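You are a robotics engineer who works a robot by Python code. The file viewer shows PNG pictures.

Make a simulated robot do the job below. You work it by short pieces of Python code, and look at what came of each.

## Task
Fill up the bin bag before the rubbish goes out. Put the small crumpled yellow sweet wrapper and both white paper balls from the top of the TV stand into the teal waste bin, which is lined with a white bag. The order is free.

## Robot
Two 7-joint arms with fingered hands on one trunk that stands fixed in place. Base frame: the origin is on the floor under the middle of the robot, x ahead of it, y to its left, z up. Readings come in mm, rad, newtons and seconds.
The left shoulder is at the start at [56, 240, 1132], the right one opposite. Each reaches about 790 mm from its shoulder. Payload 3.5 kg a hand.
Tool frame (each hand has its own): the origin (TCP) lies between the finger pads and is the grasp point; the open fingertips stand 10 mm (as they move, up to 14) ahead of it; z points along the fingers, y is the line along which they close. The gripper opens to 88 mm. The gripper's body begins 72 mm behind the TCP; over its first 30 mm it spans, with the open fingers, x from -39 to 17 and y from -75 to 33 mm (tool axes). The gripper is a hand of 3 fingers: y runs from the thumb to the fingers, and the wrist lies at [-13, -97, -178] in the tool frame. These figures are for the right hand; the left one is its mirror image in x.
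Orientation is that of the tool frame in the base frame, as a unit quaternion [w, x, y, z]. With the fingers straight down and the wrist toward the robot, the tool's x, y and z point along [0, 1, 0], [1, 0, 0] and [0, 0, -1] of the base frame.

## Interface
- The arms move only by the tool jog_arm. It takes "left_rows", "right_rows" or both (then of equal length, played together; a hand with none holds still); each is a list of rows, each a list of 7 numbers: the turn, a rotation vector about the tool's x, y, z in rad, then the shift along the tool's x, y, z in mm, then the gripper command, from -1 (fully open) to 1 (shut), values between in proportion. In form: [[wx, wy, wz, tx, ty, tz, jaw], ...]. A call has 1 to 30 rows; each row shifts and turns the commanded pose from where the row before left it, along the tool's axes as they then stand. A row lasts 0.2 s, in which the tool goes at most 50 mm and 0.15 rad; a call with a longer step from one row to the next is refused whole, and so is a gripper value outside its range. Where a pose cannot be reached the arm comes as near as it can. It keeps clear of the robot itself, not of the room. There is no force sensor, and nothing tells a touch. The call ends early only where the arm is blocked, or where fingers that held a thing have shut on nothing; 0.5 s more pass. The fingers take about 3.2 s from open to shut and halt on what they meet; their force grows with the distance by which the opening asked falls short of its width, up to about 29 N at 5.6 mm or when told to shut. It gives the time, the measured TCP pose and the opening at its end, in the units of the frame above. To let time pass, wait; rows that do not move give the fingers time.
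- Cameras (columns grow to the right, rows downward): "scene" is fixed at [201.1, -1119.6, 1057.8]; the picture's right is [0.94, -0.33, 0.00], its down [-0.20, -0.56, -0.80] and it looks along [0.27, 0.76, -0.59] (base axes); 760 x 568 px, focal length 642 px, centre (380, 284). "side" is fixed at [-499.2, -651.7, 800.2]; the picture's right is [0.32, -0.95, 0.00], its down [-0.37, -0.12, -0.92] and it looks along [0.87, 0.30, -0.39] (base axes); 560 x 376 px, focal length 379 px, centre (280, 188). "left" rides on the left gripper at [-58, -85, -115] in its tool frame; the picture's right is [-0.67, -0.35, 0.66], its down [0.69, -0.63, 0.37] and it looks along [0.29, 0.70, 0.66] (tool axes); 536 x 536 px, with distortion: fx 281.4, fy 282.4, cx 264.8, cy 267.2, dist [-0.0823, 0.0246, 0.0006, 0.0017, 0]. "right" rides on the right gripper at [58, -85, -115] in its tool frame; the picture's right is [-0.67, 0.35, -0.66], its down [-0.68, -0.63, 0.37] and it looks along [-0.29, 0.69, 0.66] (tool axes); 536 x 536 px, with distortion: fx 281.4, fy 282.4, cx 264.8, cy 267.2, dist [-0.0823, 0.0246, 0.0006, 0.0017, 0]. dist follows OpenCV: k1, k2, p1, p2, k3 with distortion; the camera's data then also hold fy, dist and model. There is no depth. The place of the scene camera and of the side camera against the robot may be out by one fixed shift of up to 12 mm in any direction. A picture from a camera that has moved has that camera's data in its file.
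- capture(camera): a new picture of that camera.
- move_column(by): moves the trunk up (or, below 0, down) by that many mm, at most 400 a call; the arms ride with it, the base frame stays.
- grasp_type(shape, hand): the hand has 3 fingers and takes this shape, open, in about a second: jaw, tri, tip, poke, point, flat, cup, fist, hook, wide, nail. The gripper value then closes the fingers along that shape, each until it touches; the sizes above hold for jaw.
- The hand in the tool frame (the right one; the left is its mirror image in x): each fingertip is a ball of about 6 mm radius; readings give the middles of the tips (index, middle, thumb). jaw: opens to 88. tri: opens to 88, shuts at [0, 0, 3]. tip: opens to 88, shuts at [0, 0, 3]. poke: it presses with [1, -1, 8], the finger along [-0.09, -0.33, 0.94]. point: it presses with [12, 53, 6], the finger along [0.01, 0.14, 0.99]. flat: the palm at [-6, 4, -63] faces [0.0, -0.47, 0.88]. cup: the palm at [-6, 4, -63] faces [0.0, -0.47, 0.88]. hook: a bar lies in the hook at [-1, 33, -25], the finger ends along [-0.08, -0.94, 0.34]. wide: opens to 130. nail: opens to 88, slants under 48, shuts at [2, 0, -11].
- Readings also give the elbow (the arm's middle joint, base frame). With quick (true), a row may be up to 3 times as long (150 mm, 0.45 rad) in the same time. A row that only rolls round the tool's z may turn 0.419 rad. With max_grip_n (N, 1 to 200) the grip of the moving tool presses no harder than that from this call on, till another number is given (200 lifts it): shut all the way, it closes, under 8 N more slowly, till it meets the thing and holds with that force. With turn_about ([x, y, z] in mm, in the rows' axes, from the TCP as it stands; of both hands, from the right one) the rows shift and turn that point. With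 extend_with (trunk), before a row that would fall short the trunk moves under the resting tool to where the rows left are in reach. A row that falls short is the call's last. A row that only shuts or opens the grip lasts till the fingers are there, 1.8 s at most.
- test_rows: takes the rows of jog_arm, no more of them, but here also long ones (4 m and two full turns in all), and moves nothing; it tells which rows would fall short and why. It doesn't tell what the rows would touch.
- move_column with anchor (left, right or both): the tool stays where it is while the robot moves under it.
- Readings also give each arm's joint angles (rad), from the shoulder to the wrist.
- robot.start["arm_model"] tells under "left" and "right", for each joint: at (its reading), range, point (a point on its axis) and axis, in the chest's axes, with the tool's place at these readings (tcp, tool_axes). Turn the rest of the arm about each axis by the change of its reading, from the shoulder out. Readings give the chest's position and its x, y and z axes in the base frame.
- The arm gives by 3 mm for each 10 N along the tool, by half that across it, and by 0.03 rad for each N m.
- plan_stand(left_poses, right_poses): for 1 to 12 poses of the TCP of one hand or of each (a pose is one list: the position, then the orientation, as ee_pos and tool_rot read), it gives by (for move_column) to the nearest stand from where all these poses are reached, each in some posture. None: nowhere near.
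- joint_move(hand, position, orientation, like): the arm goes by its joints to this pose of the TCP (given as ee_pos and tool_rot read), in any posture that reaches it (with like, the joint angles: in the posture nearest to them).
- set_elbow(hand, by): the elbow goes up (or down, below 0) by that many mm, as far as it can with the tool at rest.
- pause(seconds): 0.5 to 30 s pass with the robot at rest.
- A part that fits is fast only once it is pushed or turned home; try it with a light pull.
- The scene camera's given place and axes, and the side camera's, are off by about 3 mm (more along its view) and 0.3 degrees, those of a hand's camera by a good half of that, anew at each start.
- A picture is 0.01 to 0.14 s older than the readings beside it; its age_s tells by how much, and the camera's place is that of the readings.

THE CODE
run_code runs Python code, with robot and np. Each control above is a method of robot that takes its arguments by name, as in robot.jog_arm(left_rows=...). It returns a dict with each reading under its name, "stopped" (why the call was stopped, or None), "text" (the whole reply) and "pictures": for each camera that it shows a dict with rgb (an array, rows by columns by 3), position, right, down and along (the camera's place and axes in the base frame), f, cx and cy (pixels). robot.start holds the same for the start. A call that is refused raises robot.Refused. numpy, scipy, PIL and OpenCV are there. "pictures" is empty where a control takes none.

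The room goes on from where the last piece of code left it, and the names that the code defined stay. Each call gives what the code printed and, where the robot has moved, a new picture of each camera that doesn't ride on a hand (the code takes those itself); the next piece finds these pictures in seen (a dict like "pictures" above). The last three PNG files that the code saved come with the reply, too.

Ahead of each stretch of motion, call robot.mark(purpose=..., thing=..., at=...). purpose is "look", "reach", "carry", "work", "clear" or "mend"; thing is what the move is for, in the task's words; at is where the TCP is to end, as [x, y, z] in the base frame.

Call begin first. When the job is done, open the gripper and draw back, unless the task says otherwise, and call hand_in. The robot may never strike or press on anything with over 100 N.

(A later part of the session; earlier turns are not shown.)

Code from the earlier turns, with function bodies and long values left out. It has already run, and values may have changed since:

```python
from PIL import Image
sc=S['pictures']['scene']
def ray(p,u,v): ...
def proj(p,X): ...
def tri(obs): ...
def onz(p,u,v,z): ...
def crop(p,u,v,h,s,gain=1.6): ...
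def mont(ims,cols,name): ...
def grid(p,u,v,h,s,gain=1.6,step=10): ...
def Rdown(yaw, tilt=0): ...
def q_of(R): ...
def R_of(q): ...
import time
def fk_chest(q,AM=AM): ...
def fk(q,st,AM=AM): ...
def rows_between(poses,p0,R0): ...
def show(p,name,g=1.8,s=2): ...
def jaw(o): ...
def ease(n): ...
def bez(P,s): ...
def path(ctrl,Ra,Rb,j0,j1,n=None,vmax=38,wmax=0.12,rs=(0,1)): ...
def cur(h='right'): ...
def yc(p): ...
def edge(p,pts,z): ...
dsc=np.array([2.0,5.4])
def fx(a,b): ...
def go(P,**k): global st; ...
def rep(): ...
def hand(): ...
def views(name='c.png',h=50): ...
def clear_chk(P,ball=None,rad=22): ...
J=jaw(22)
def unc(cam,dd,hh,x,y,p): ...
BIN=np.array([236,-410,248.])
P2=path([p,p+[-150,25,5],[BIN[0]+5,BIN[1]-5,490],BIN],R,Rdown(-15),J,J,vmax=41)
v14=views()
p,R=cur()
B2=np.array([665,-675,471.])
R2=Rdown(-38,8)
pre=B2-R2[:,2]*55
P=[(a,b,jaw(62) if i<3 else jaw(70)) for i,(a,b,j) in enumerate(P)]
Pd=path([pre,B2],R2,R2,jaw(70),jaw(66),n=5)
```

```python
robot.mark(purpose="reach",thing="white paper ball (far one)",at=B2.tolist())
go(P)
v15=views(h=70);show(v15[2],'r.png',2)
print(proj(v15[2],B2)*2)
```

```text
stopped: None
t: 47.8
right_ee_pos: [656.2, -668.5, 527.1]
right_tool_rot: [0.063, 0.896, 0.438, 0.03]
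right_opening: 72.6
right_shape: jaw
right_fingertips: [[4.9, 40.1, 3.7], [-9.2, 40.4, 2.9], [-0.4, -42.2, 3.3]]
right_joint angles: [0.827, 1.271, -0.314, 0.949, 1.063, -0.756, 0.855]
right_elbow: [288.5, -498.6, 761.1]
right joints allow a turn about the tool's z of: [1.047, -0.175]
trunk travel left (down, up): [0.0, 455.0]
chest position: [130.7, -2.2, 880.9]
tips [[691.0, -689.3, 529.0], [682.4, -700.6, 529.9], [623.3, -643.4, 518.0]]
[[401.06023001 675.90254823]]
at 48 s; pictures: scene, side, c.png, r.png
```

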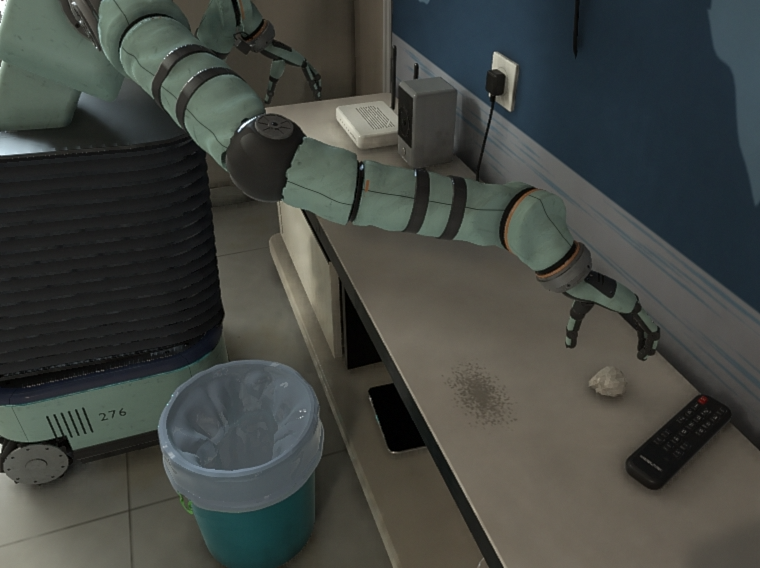

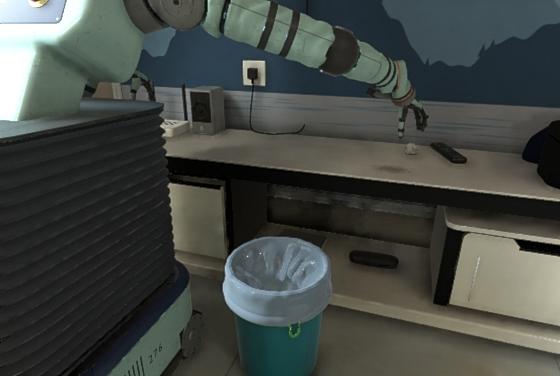

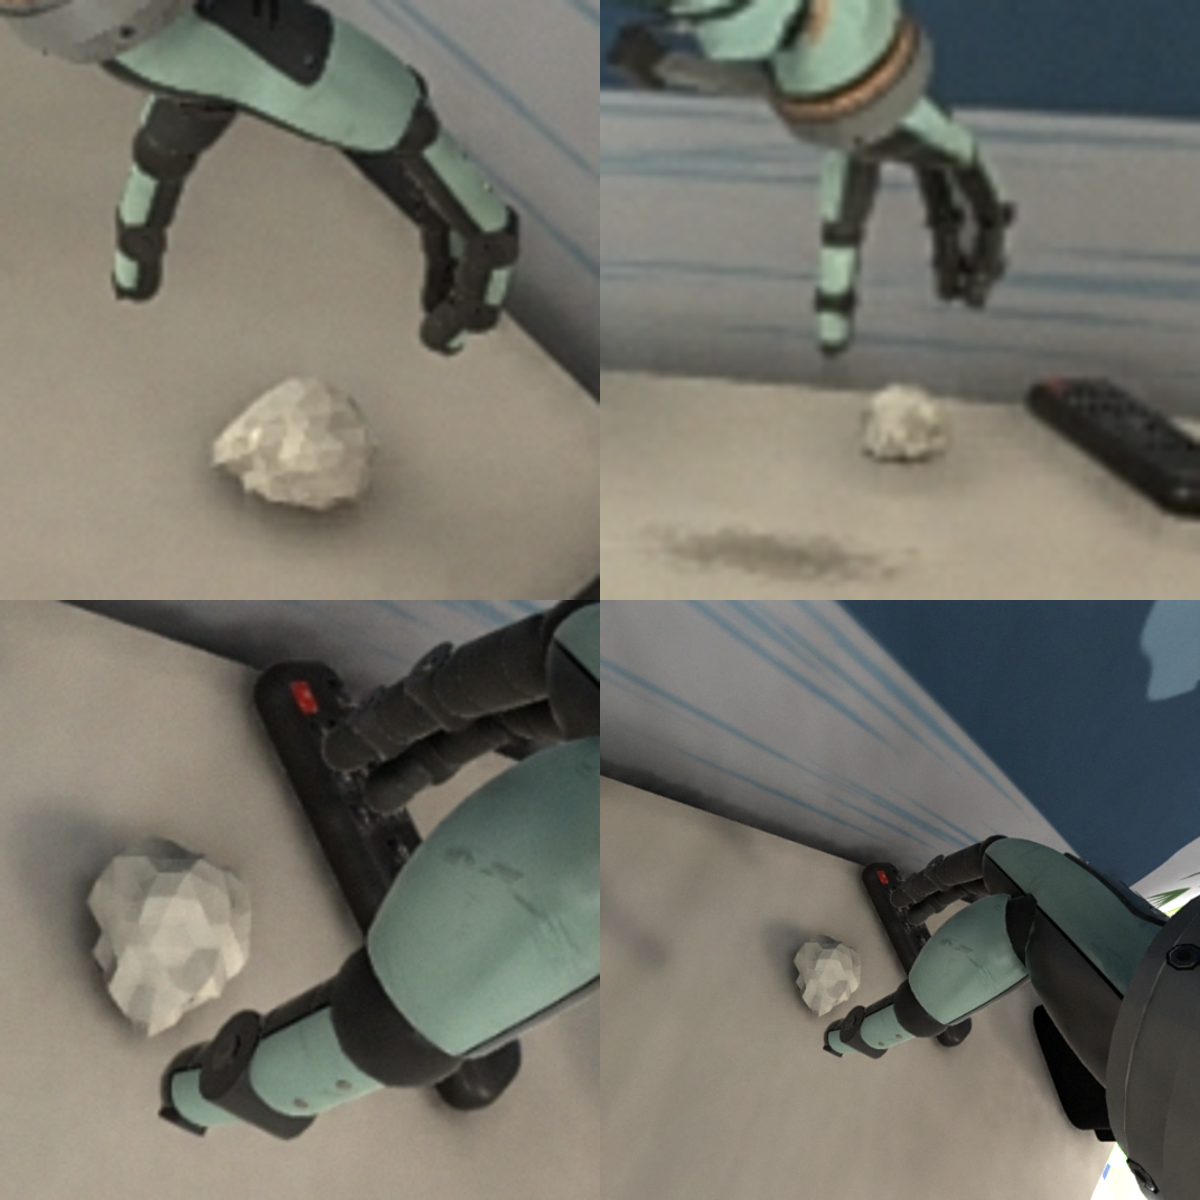

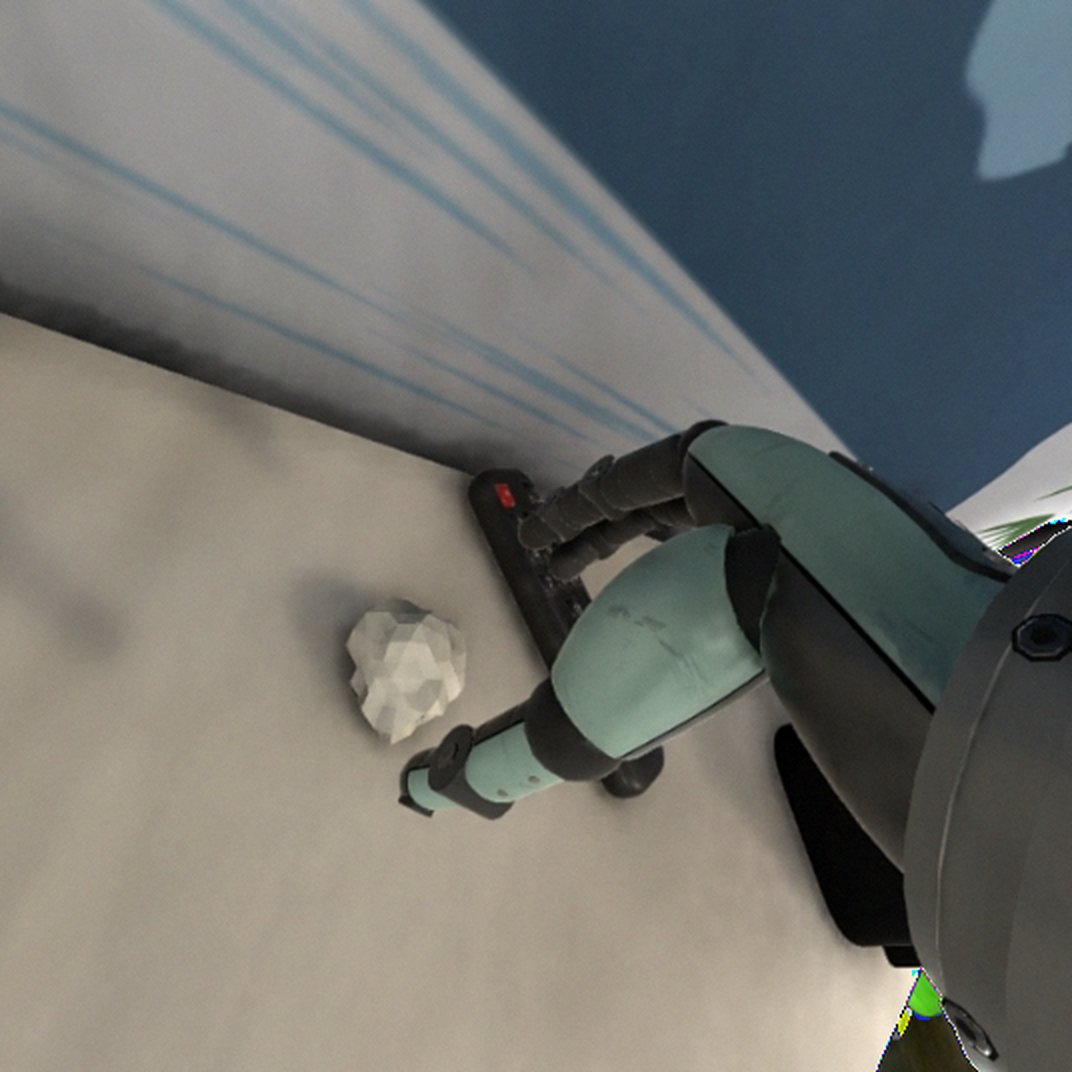

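```python
X,res=tri([(v15[2],203,333.5)]+fx((608.7,381.8),(411.5,149)));print(X,res)
print(tri([(v15[2],203,333.5),fx((608.7,381.8),(411.5,149))[0]]))
p,R=cur()
G2=X+R2[:,0]*1.5;G2[2]=470.5
print(G2,R2.T@(X-G2))
assert np.linalg.norm(G2-B2)<8
robot.mark(purpose="reach",thing="white paper ball (far one)",at=G2.round(1).tolist())
go(path([p,G2-R2[:,2]*30,G2],R,R2,jaw(70),jaw(70),n=5))
v16=views(h=60)
```

```text
[ 666.35611438 -675.54652265  471.20041992] [2.0, 2.0, 1.9]
(array([ 665.97539408, -674.92199331,  473.33840326]), [1.4, 1.4])
[ 667.2796066  -674.36450652  470.5       ] [-1.5         0.09747961 -0.69360348]
stopped: None
t: 50.0
right_ee_pos: [669.2, -674.6, 470.5]
right_tool_rot: [0.063, 0.896, 0.438, 0.029]
right_opening: 72.6
right_shape: jaw
right_fingertips: [[4.9, 40.1, 3.7], [-9.2, 40.4, 2.9], [-0.4, -42.2, 3.3]]
right_joint angles: [1.004, 1.096, -0.367, 0.581, 1.084, -0.576, 0.546]
right_elbow: [334.4, -462.8, 736.0]
right joints allow a turn about the tool's z of: [0.0, 0.0]
trunk travel left (down, up): [0.0, 455.0]
chest position: [130.9, -2.1, 880.9]
tips [[704.0, -695.4, 472.4], [695.4, -706.7, 473.2], [636.3, -649.5, 461.4]]
at 50 s; pictures: scene, side, c.png
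```

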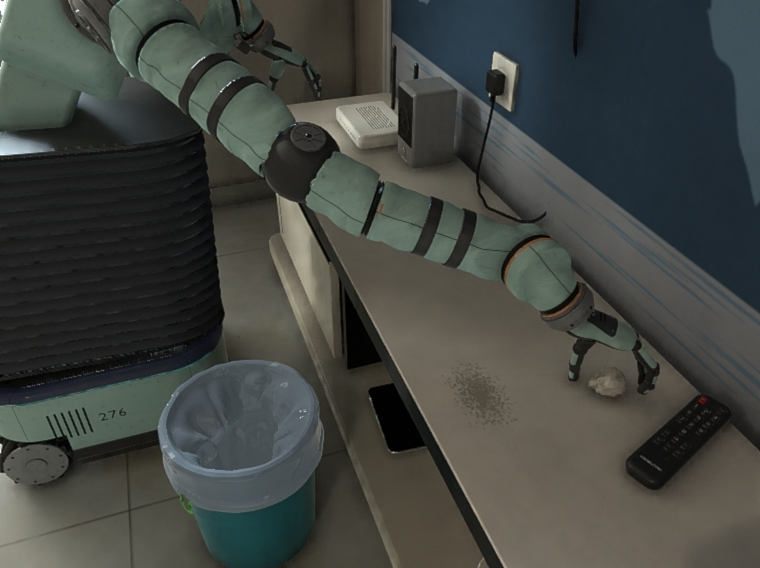

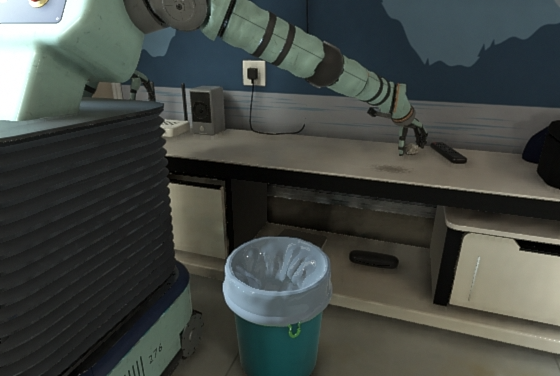

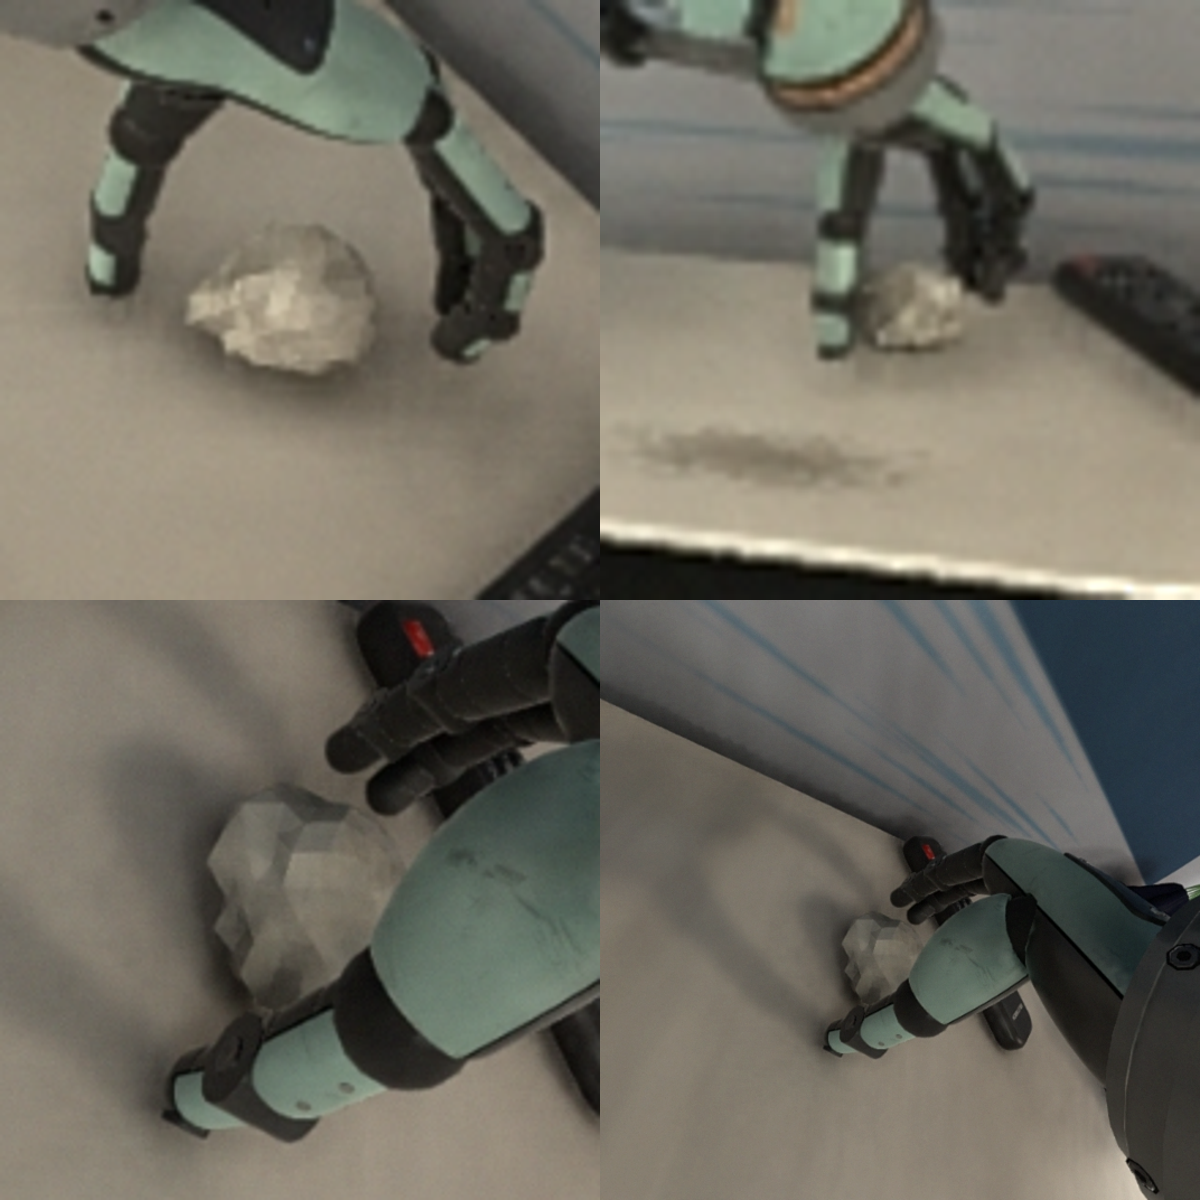

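```python
J=jaw(25)
st=robot.jog_arm(right_rows=[[0,0,0,0,0,0,J]]*4,max_grip_n=8);rep()
v17=views(h=60)
```

```text
stopped: None
t: 51.7
right_ee_pos: [669.4, -674.6, 470.5]
right_tool_rot: [0.063, 0.896, 0.438, 0.03]
right_opening: 34.3
right_shape: jaw
right_fingertips: [[5.3, 23.2, 2.8], [-9.0, 21.2, 3.9], [-0.4, -25.6, 2.6]]
right_joint angles: [1.005, 1.096, -0.367, 0.579, 1.084, -0.576, 0.543]
right_elbow: [334.4, -462.8, 736.0]
right joints allow a turn about the tool's z of: [0.0, 0.0]
trunk travel left (down, up): [0.0, 455.0]
chest position: [130.9, -2.2, 880.9]
tips [[691.1, -684.8, 471.0], [680.9, -694.9, 469.6], [649.4, -659.6, 464.4]]
at 52 s; pictures: scene, side, c.png
```

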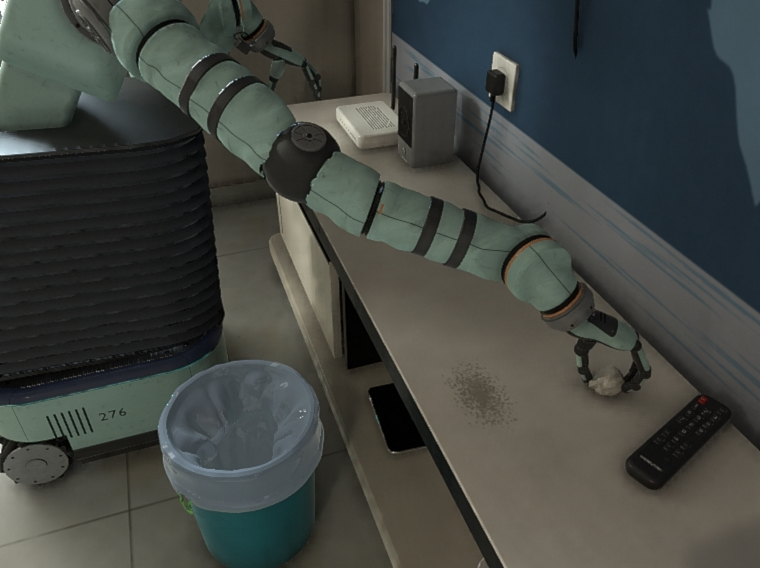

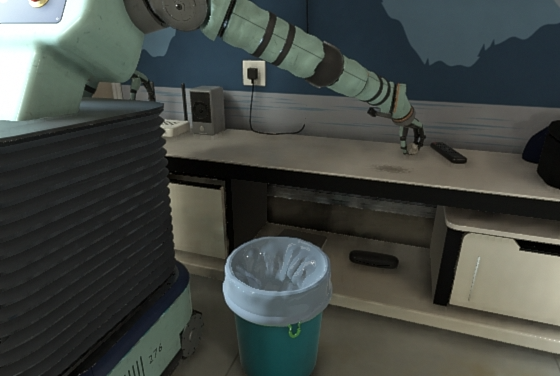

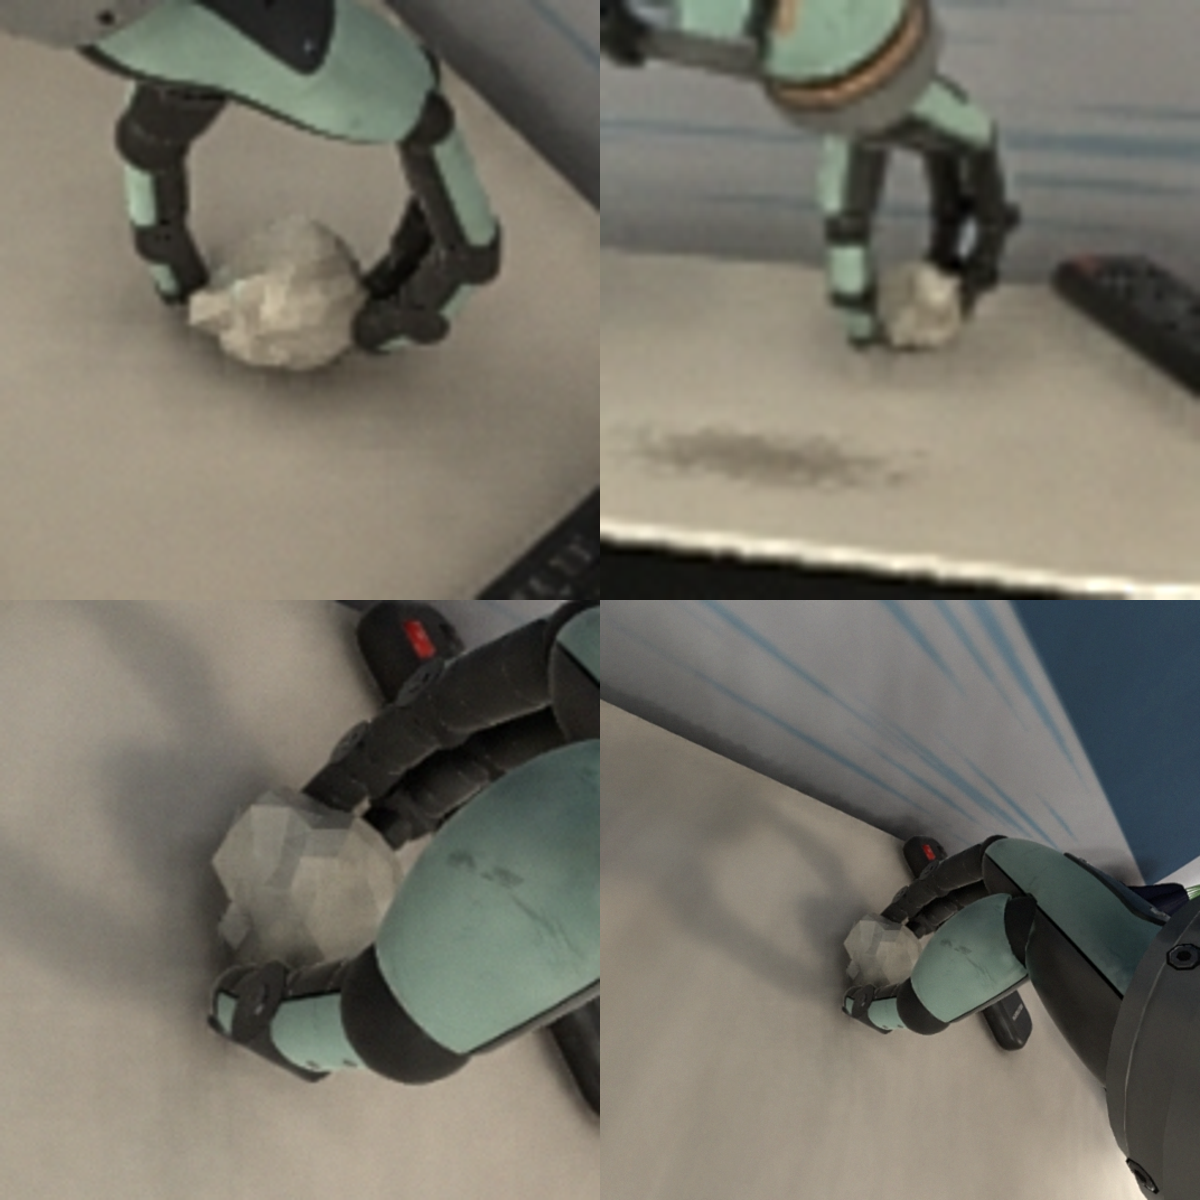

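```python
p,R=cur()
BIN=np.array([238,-412,252.])
mid=np.array([545,-590,522.]);Rm=Rdown(-24,2)
P1=path([p,p+[-5,4,55],p+[-50,35,52],mid],R,Rm,J,J,n=9)
P2=path([mid,mid+[-150,95,3],[BIN[0]+8,BIN[1]-8,490],BIN],Rm,Rdown(-15),J,J,vmax=41,rs=(0,0.5))
print(clear_chk(P2),robot.test_rows(right_rows=rows_between(P1+P2,p,R))['text'])
robot.mark(purpose="carry",thing="white paper ball (far one)",at=BIN.tolist())
go(P1)
v18=views(h=60)
```

```text
(np.float64(42.5), 1000000000.0) every row is in reach
right fingertips at the last pose, as now bent (base frame): [[262.0, -413.0, 248.0], [256.0, -426.0, 248.0], [214.0, -405.0, 249.0]]
stopped: None
t: 54.7
right_ee_pos: [545.0, -590.2, 522.1]
right_tool_rot: [0.014, 0.838, 0.545, 0.013]
right_opening: 31.0
right_shape: jaw
right_fingertips: [[4.9, 21.3, 2.9], [-8.8, 18.3, 3.2], [0.2, -24.3, 2.3]]
right_joint angles: [0.087, 1.553, -0.051, 1.578, 1.079, -0.585, 1.065]
right_elbow: [191.3, -538.5, 839.1]
right joints allow a turn about the tool's z of: [1.745, -0.175]
trunk travel left (down, up): [0.0, 455.0]
chest position: [129.4, -1.4, 881.5]
tips [[566.5, -594.4, 520.0], [558.3, -605.7, 519.5], [523.0, -580.2, 518.9]]
at 55 s; pictures: scene, side, c.png
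```

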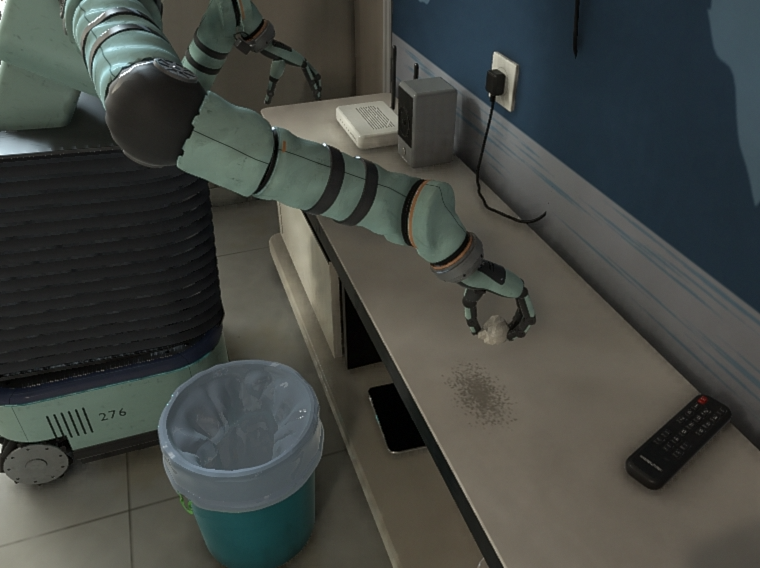

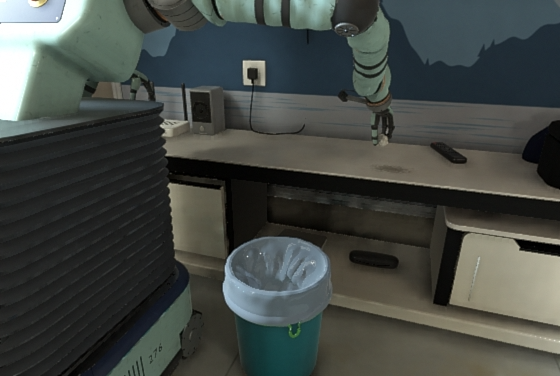

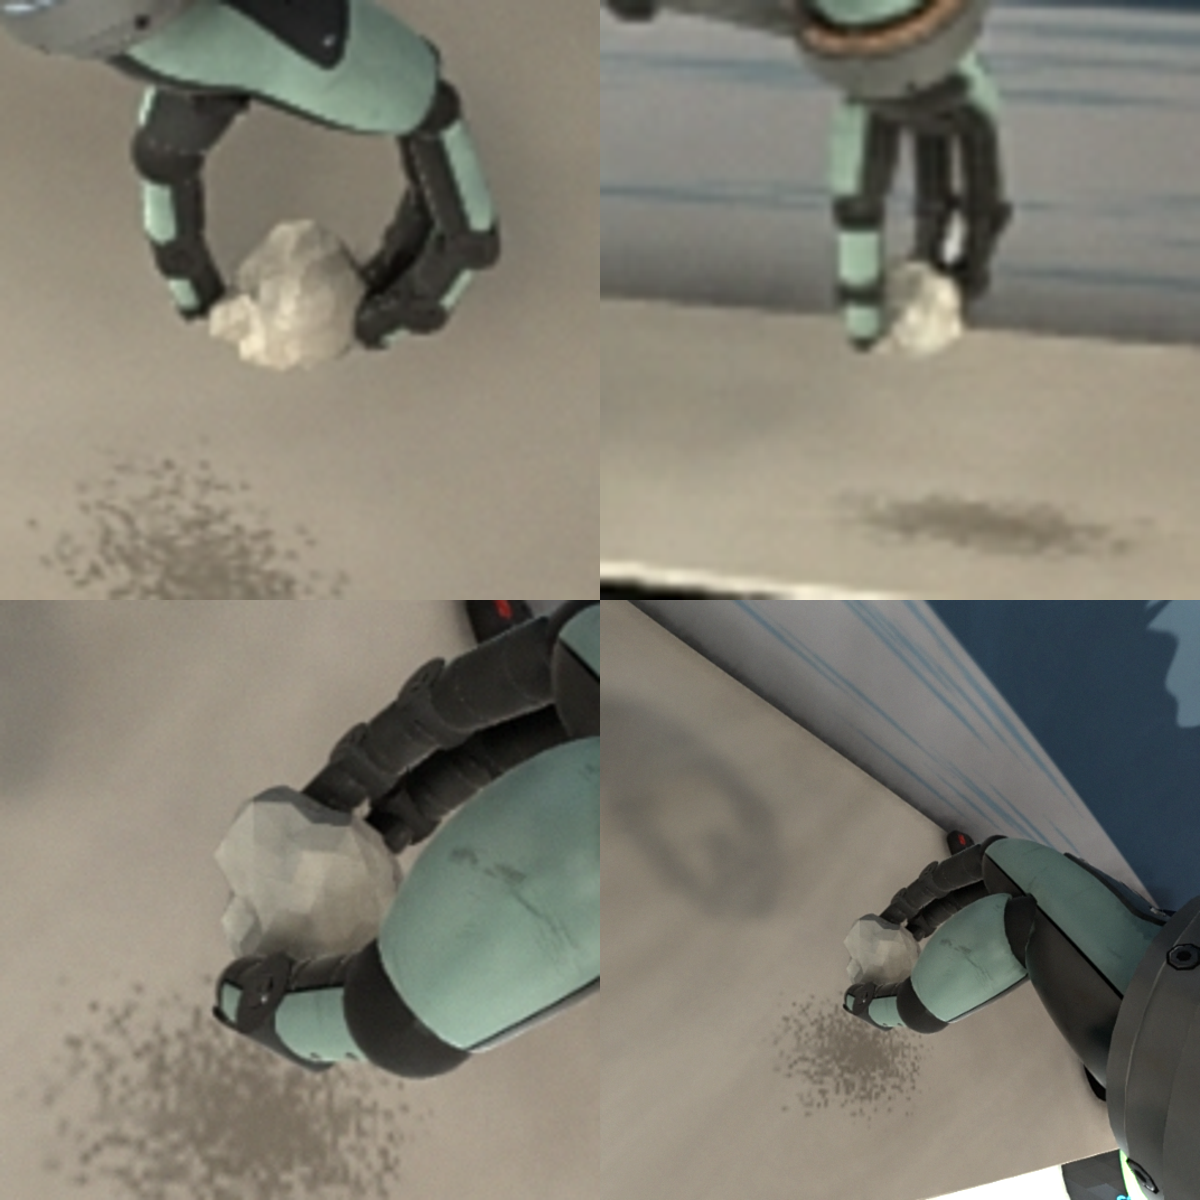

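```python
p,R=cur()
P2=path([p,p+[-150,95,3],[BIN[0]+8,BIN[1]-8,490],BIN],R,Rdown(-15),J,J,vmax=41,rs=(0,0.5))
go(P2)
v19=views();show(v19[2],'r.png',1.5)
```

```text
stopped: None
t: 59.4
right_ee_pos: [237.0, -412.1, 252.5]
right_tool_rot: [0.001, 0.794, 0.609, -0.002]
right_opening: 26.6
right_shape: jaw
right_fingertips: [[5.2, 17.8, 2.9], [-8.5, 17.1, 3.5], [-0.8, -21.0, 2.1]]
right_joint angles: [-0.272, 0.41, 0.0, 1.525, -0.162, -0.138, 0.824]
right_elbow: [-30.6, -358.4, 659.5]
right joints allow a turn about the tool's z of: [0.524, -4.712]
trunk travel left (down, up): [0.0, 455.0]
chest position: [128.0, -0.1, 884.6]
tips [[255.5, -411.7, 249.6], [251.3, -424.8, 249.0], [216.5, -407.4, 250.4]]
at 59 s; pictures: scene, side, c.png, r.png
```

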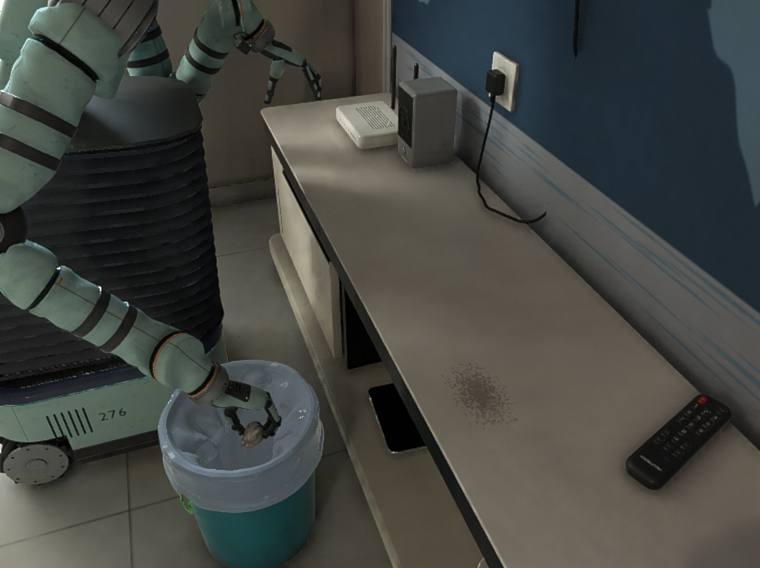

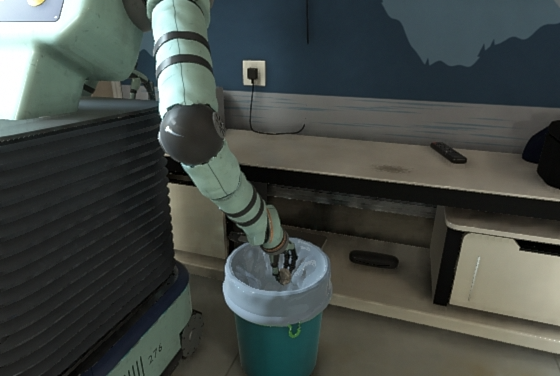

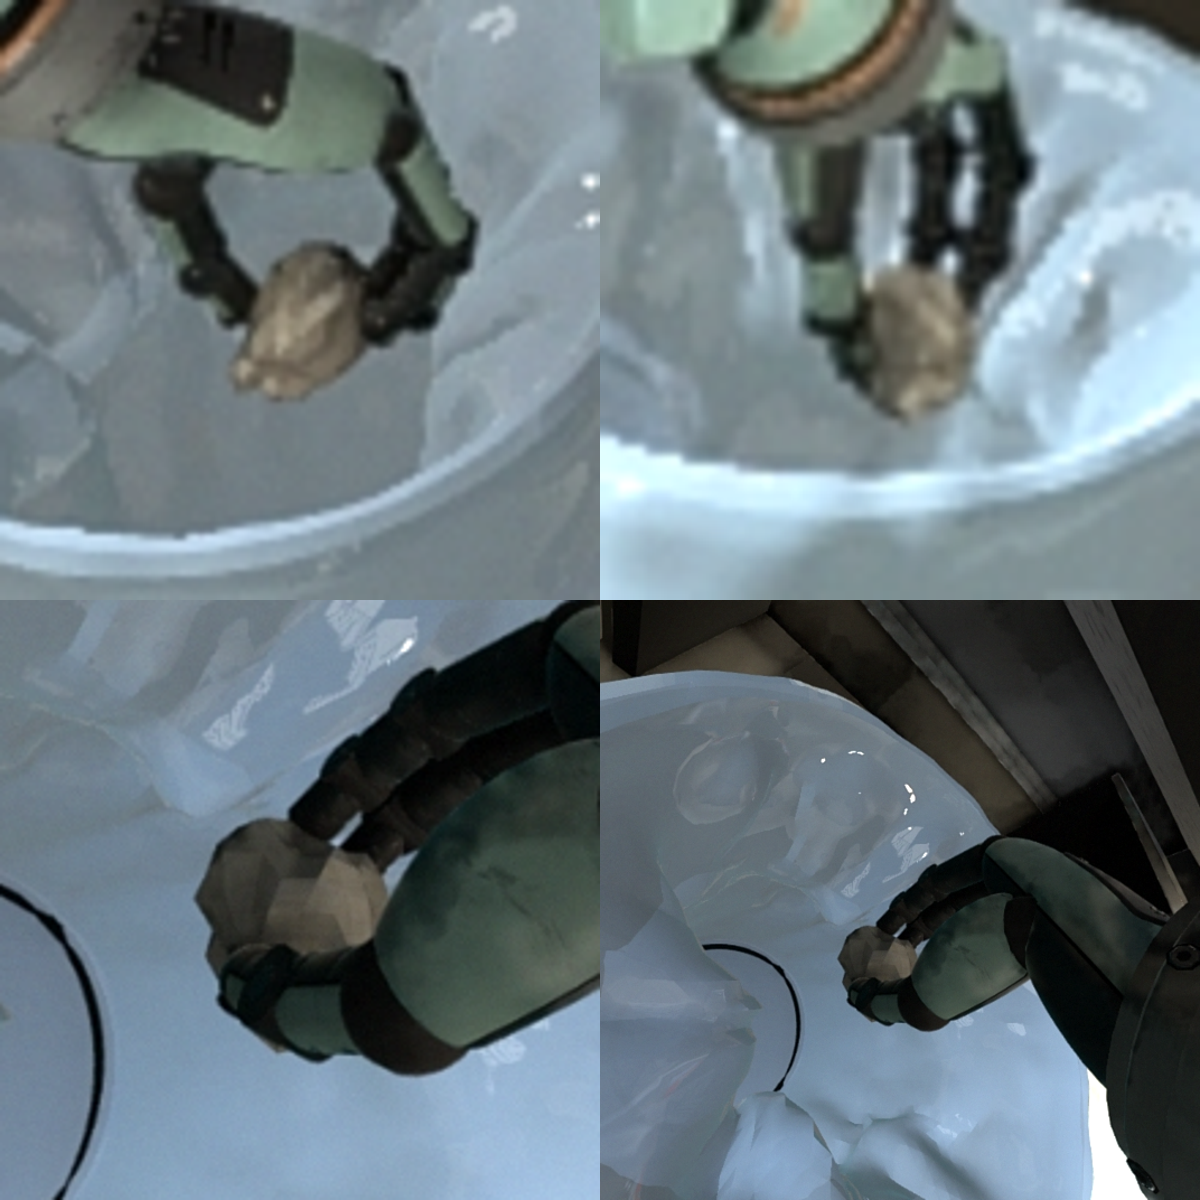

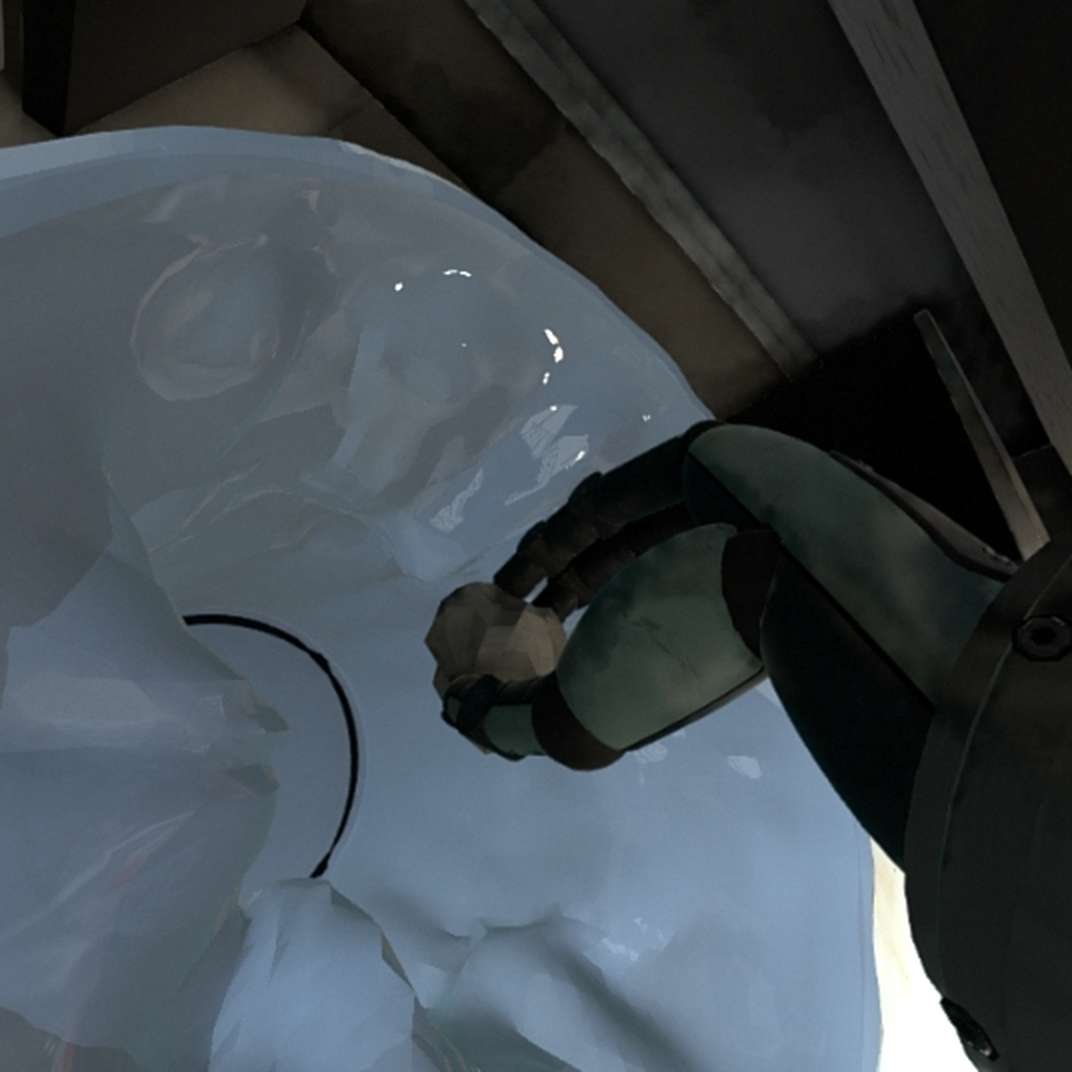

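```python
robot.mark(purpose="clear",thing="white paper ball (far one)",at=BIN.tolist())
st=robot.jog_arm(right_rows=[[0,0,0,0,0,0,jaw(62)]]);rep()
time.sleep(1.5)
v20=views();show(v20[2],'r.png',1.5)
p,R=cur();c=v20[2]
def camat(p2,R2_):
    D=R2_@R.T;d=dict(c)
    d['position']=p2+D@(c['position']-p)
    for k in('right','down','along'):d[k]=D@c[k]
    return d
bot=np.array([[223+75*np.cos(a),-403+75*np.sin(a),25] for a in np.arange(0,6.28,0.5)])
for T,y,t in [([320,-530,490],-20,0),([315,-540,490],-25,-10),([300,-545,490],-30,-15),([310,-520,480],-15,-15)]:
    d=camat(np.array(T,float),Rdown(y,t));uv=proj(d,bot)
    Pq=path([p,p+[0,0,130],np.array(T)-[30,-50,50],T],R,Rdown(y,t),jaw(62),-1,rs=(0.25,1))
    print(T,y,t,d['position'].round(0),uv.min(0).round(0),uv.max(0).round(0),clear_chk(Pq),robot.test_rows(right_rows=rows_between(Pq,p,R))['text'][:150])
```

```text
stopped: None
t: 60.9
right_ee_pos: [237.1, -412.2, 252.6]
right_tool_rot: [0.001, 0.794, 0.609, -0.002]
right_opening: 60.6
right_shape: jaw
right_fingertips: [[5.0, 36.2, 3.6], [-10.1, 36.5, 3.4], [-0.2, -38.4, 2.0]]
right_joint angles: [-0.272, 0.41, 0.0, 1.527, -0.162, -0.138, 0.824]
right_elbow: [-30.6, -358.4, 659.5]
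right joints allow a turn about the tool's z of: [0.524, -4.712]
trunk travel left (down, up): [0.0, 455.0]
chest position: [128.0, -0.1, 884.6]
tips [[273.4, -416.8, 248.9], [269.7, -431.4, 249.2], [200.0, -402.4, 250.6]]
[320, -530, 490] -20 0 [ 261. -446.  606.] [-187.  380.] [ 22. 532.] (np.float64(60.9), 1000000000.0) every row is in reach
right fingertips at the last pose, as now bent (base frame): [[357.0, -538.0, 486.0], [351.0, -552.0, 486.0], [284.0, -517.0, 48
[315, -540, 490] -25 -10 [ 283. -460.  619.] [-69. 339.] [ 62. 443.] (np.float64(64.0), 1000000000.0) every row is in reach
right fingertips at the last pose, as now bent (base frame): [[350.0, -551.0, 480.0], [344.0, -564.0, 480.0], [281.0, -524.0, 49
[300, -545, 490] -30 -15 [ 285. -468.  624.] [-29. 317.] [ 83. 411.] (np.float64(77.9), 1000000000.0) every row is in reach
right fingertips at the last pose, as now bent (base frame): [[333.0, -558.0, 476.0], [325.0, -571.0, 476.0], [268.0, -526.0, 49
[310, -520, 480] -15 -15 [ 275. -450.  614.] [-20. 303.] [ 89. 397.] (np.float64(58.6), 1000000000.0) every row is in reach
right fingertips at the last pose, as now bent (base frame): [[345.0, -524.0, 467.0], [342.0, -539.0, 467.0], [274.0, -510.0, 48
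at 61 s; pictures: scene, side, c.png, r.png
```

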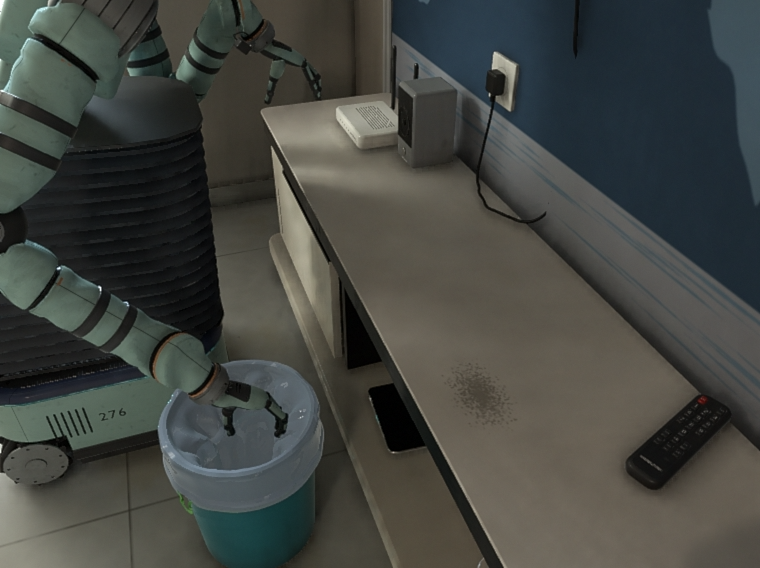

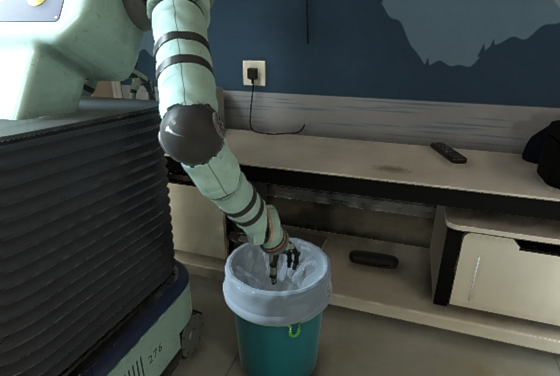

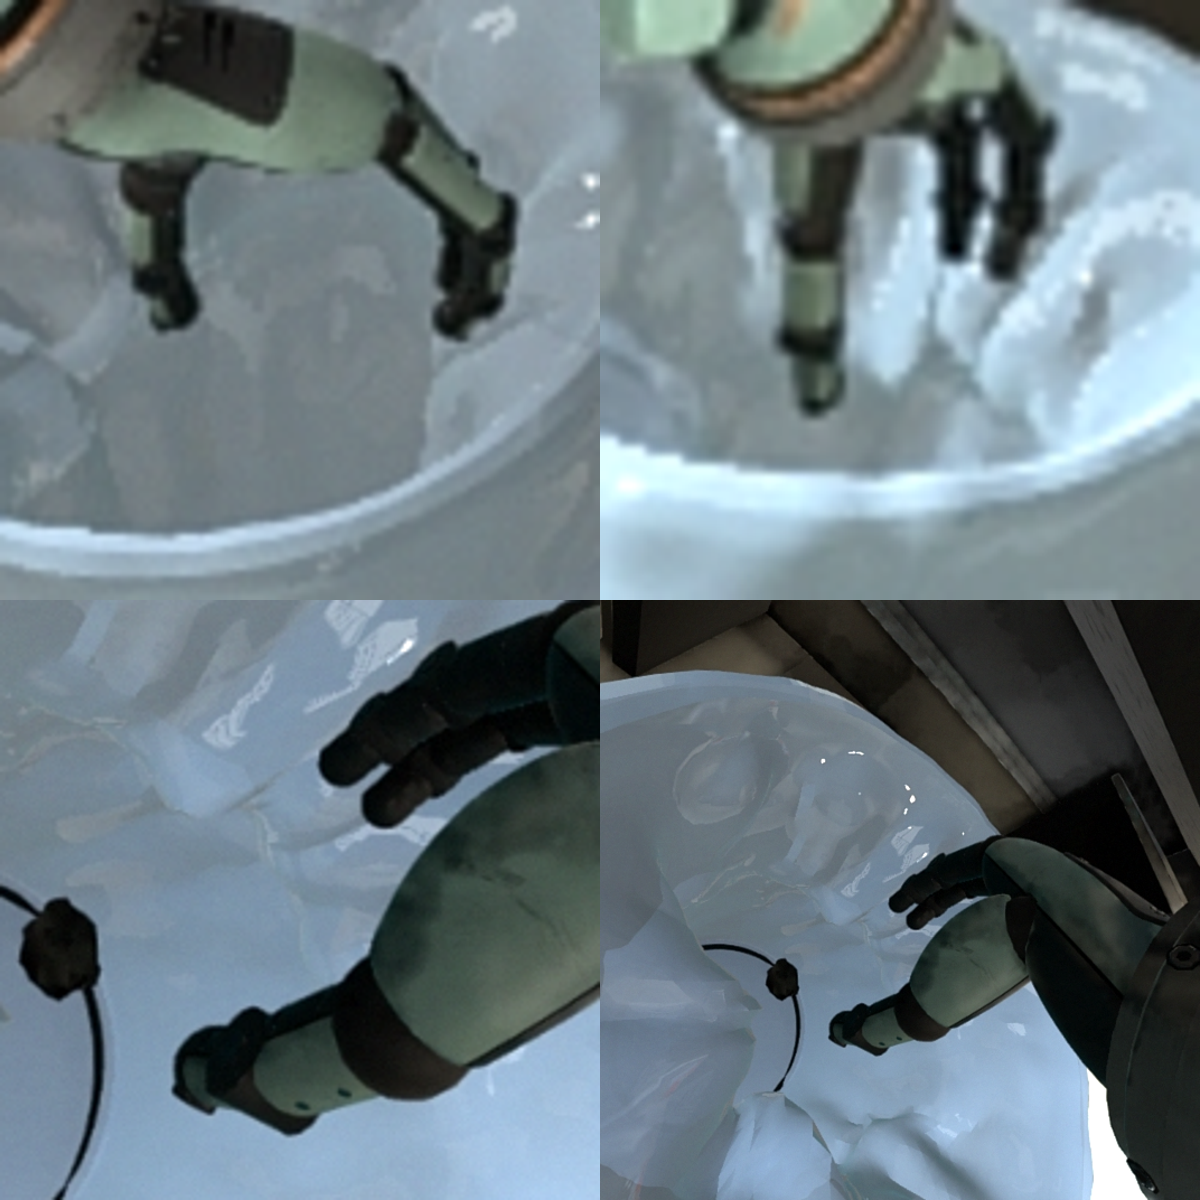

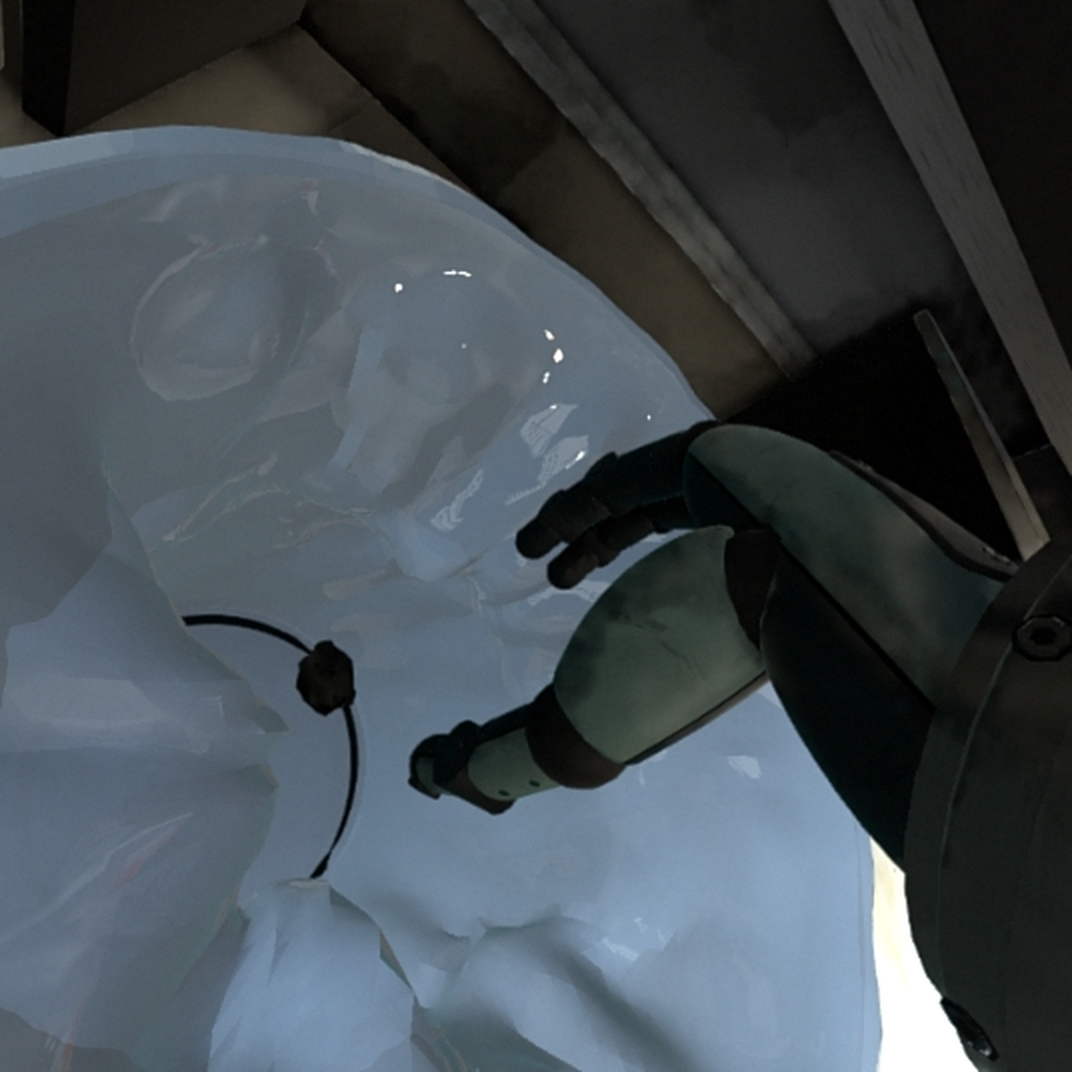

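```python
T=np.array([300,-525,490.]);Rf=Rdown(-15,-22)
d=camat(T,Rf);uv=proj(d,bot);print(d['position'],uv.min(0),uv.max(0))
Pq=path([p,p+[0,0,130],T-[30,-50,50],T],R,Rf,jaw(62),-1,rs=(0.25,1))
Pq=[(a,b,jaw(62) if i<3 else -1) for i,(a,b,j) in enumerate(Pq)]
print(clear_chk(Pq))
robot.mark(purpose="clear",thing="teal waste bin",at=T.tolist())
go(Pq)
cf=hand();show(cf,'r.png',1.6)
u,v=proj(cf,[223,-403,25])[0].astype(int)
g=(255*(cf['rgb']/255.)**0.55).astype(np.uint8)
Image.fromarray(g).crop((max(u-90,0),v-90,max(u-90,0)+180,v+90)).resize((900,900),Image.BICUBIC).save('c.png')
```

```text
[ 281.57676395 -458.90941575  628.98323297] [ 17.65404198 273.99180442] [112.38048692 358.23413656]
(np.float64(67.8), 1000000000.0)
stopped: None
t: 63.5
right_ee_pos: [302.3, -524.1, 489.9]
right_tool_rot: [-0.149, 0.778, 0.599, -0.115]
right_opening: 87.4
right_shape: jaw
right_fingertips: [[4.9, 50.2, 2.1], [-9.8, 49.6, 3.0], [-0.6, -50.3, 0.5]]
right_joint angles: [-1.107, 1.588, 0.579, 1.983, 1.131, -0.379, 0.916]
right_elbow: [123.3, -534.5, 938.7]
right joints allow a turn about the tool's z of: [2.269, 0.0]
trunk travel left (down, up): [0.0, 455.0]
chest position: [127.8, -1.2, 884.1]
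tips [[347.9, -531.1, 469.4], [343.3, -545.1, 468.8], [256.8, -512.7, 508.0]]
at 64 s; pictures: scene, side, r.png, c.png
```

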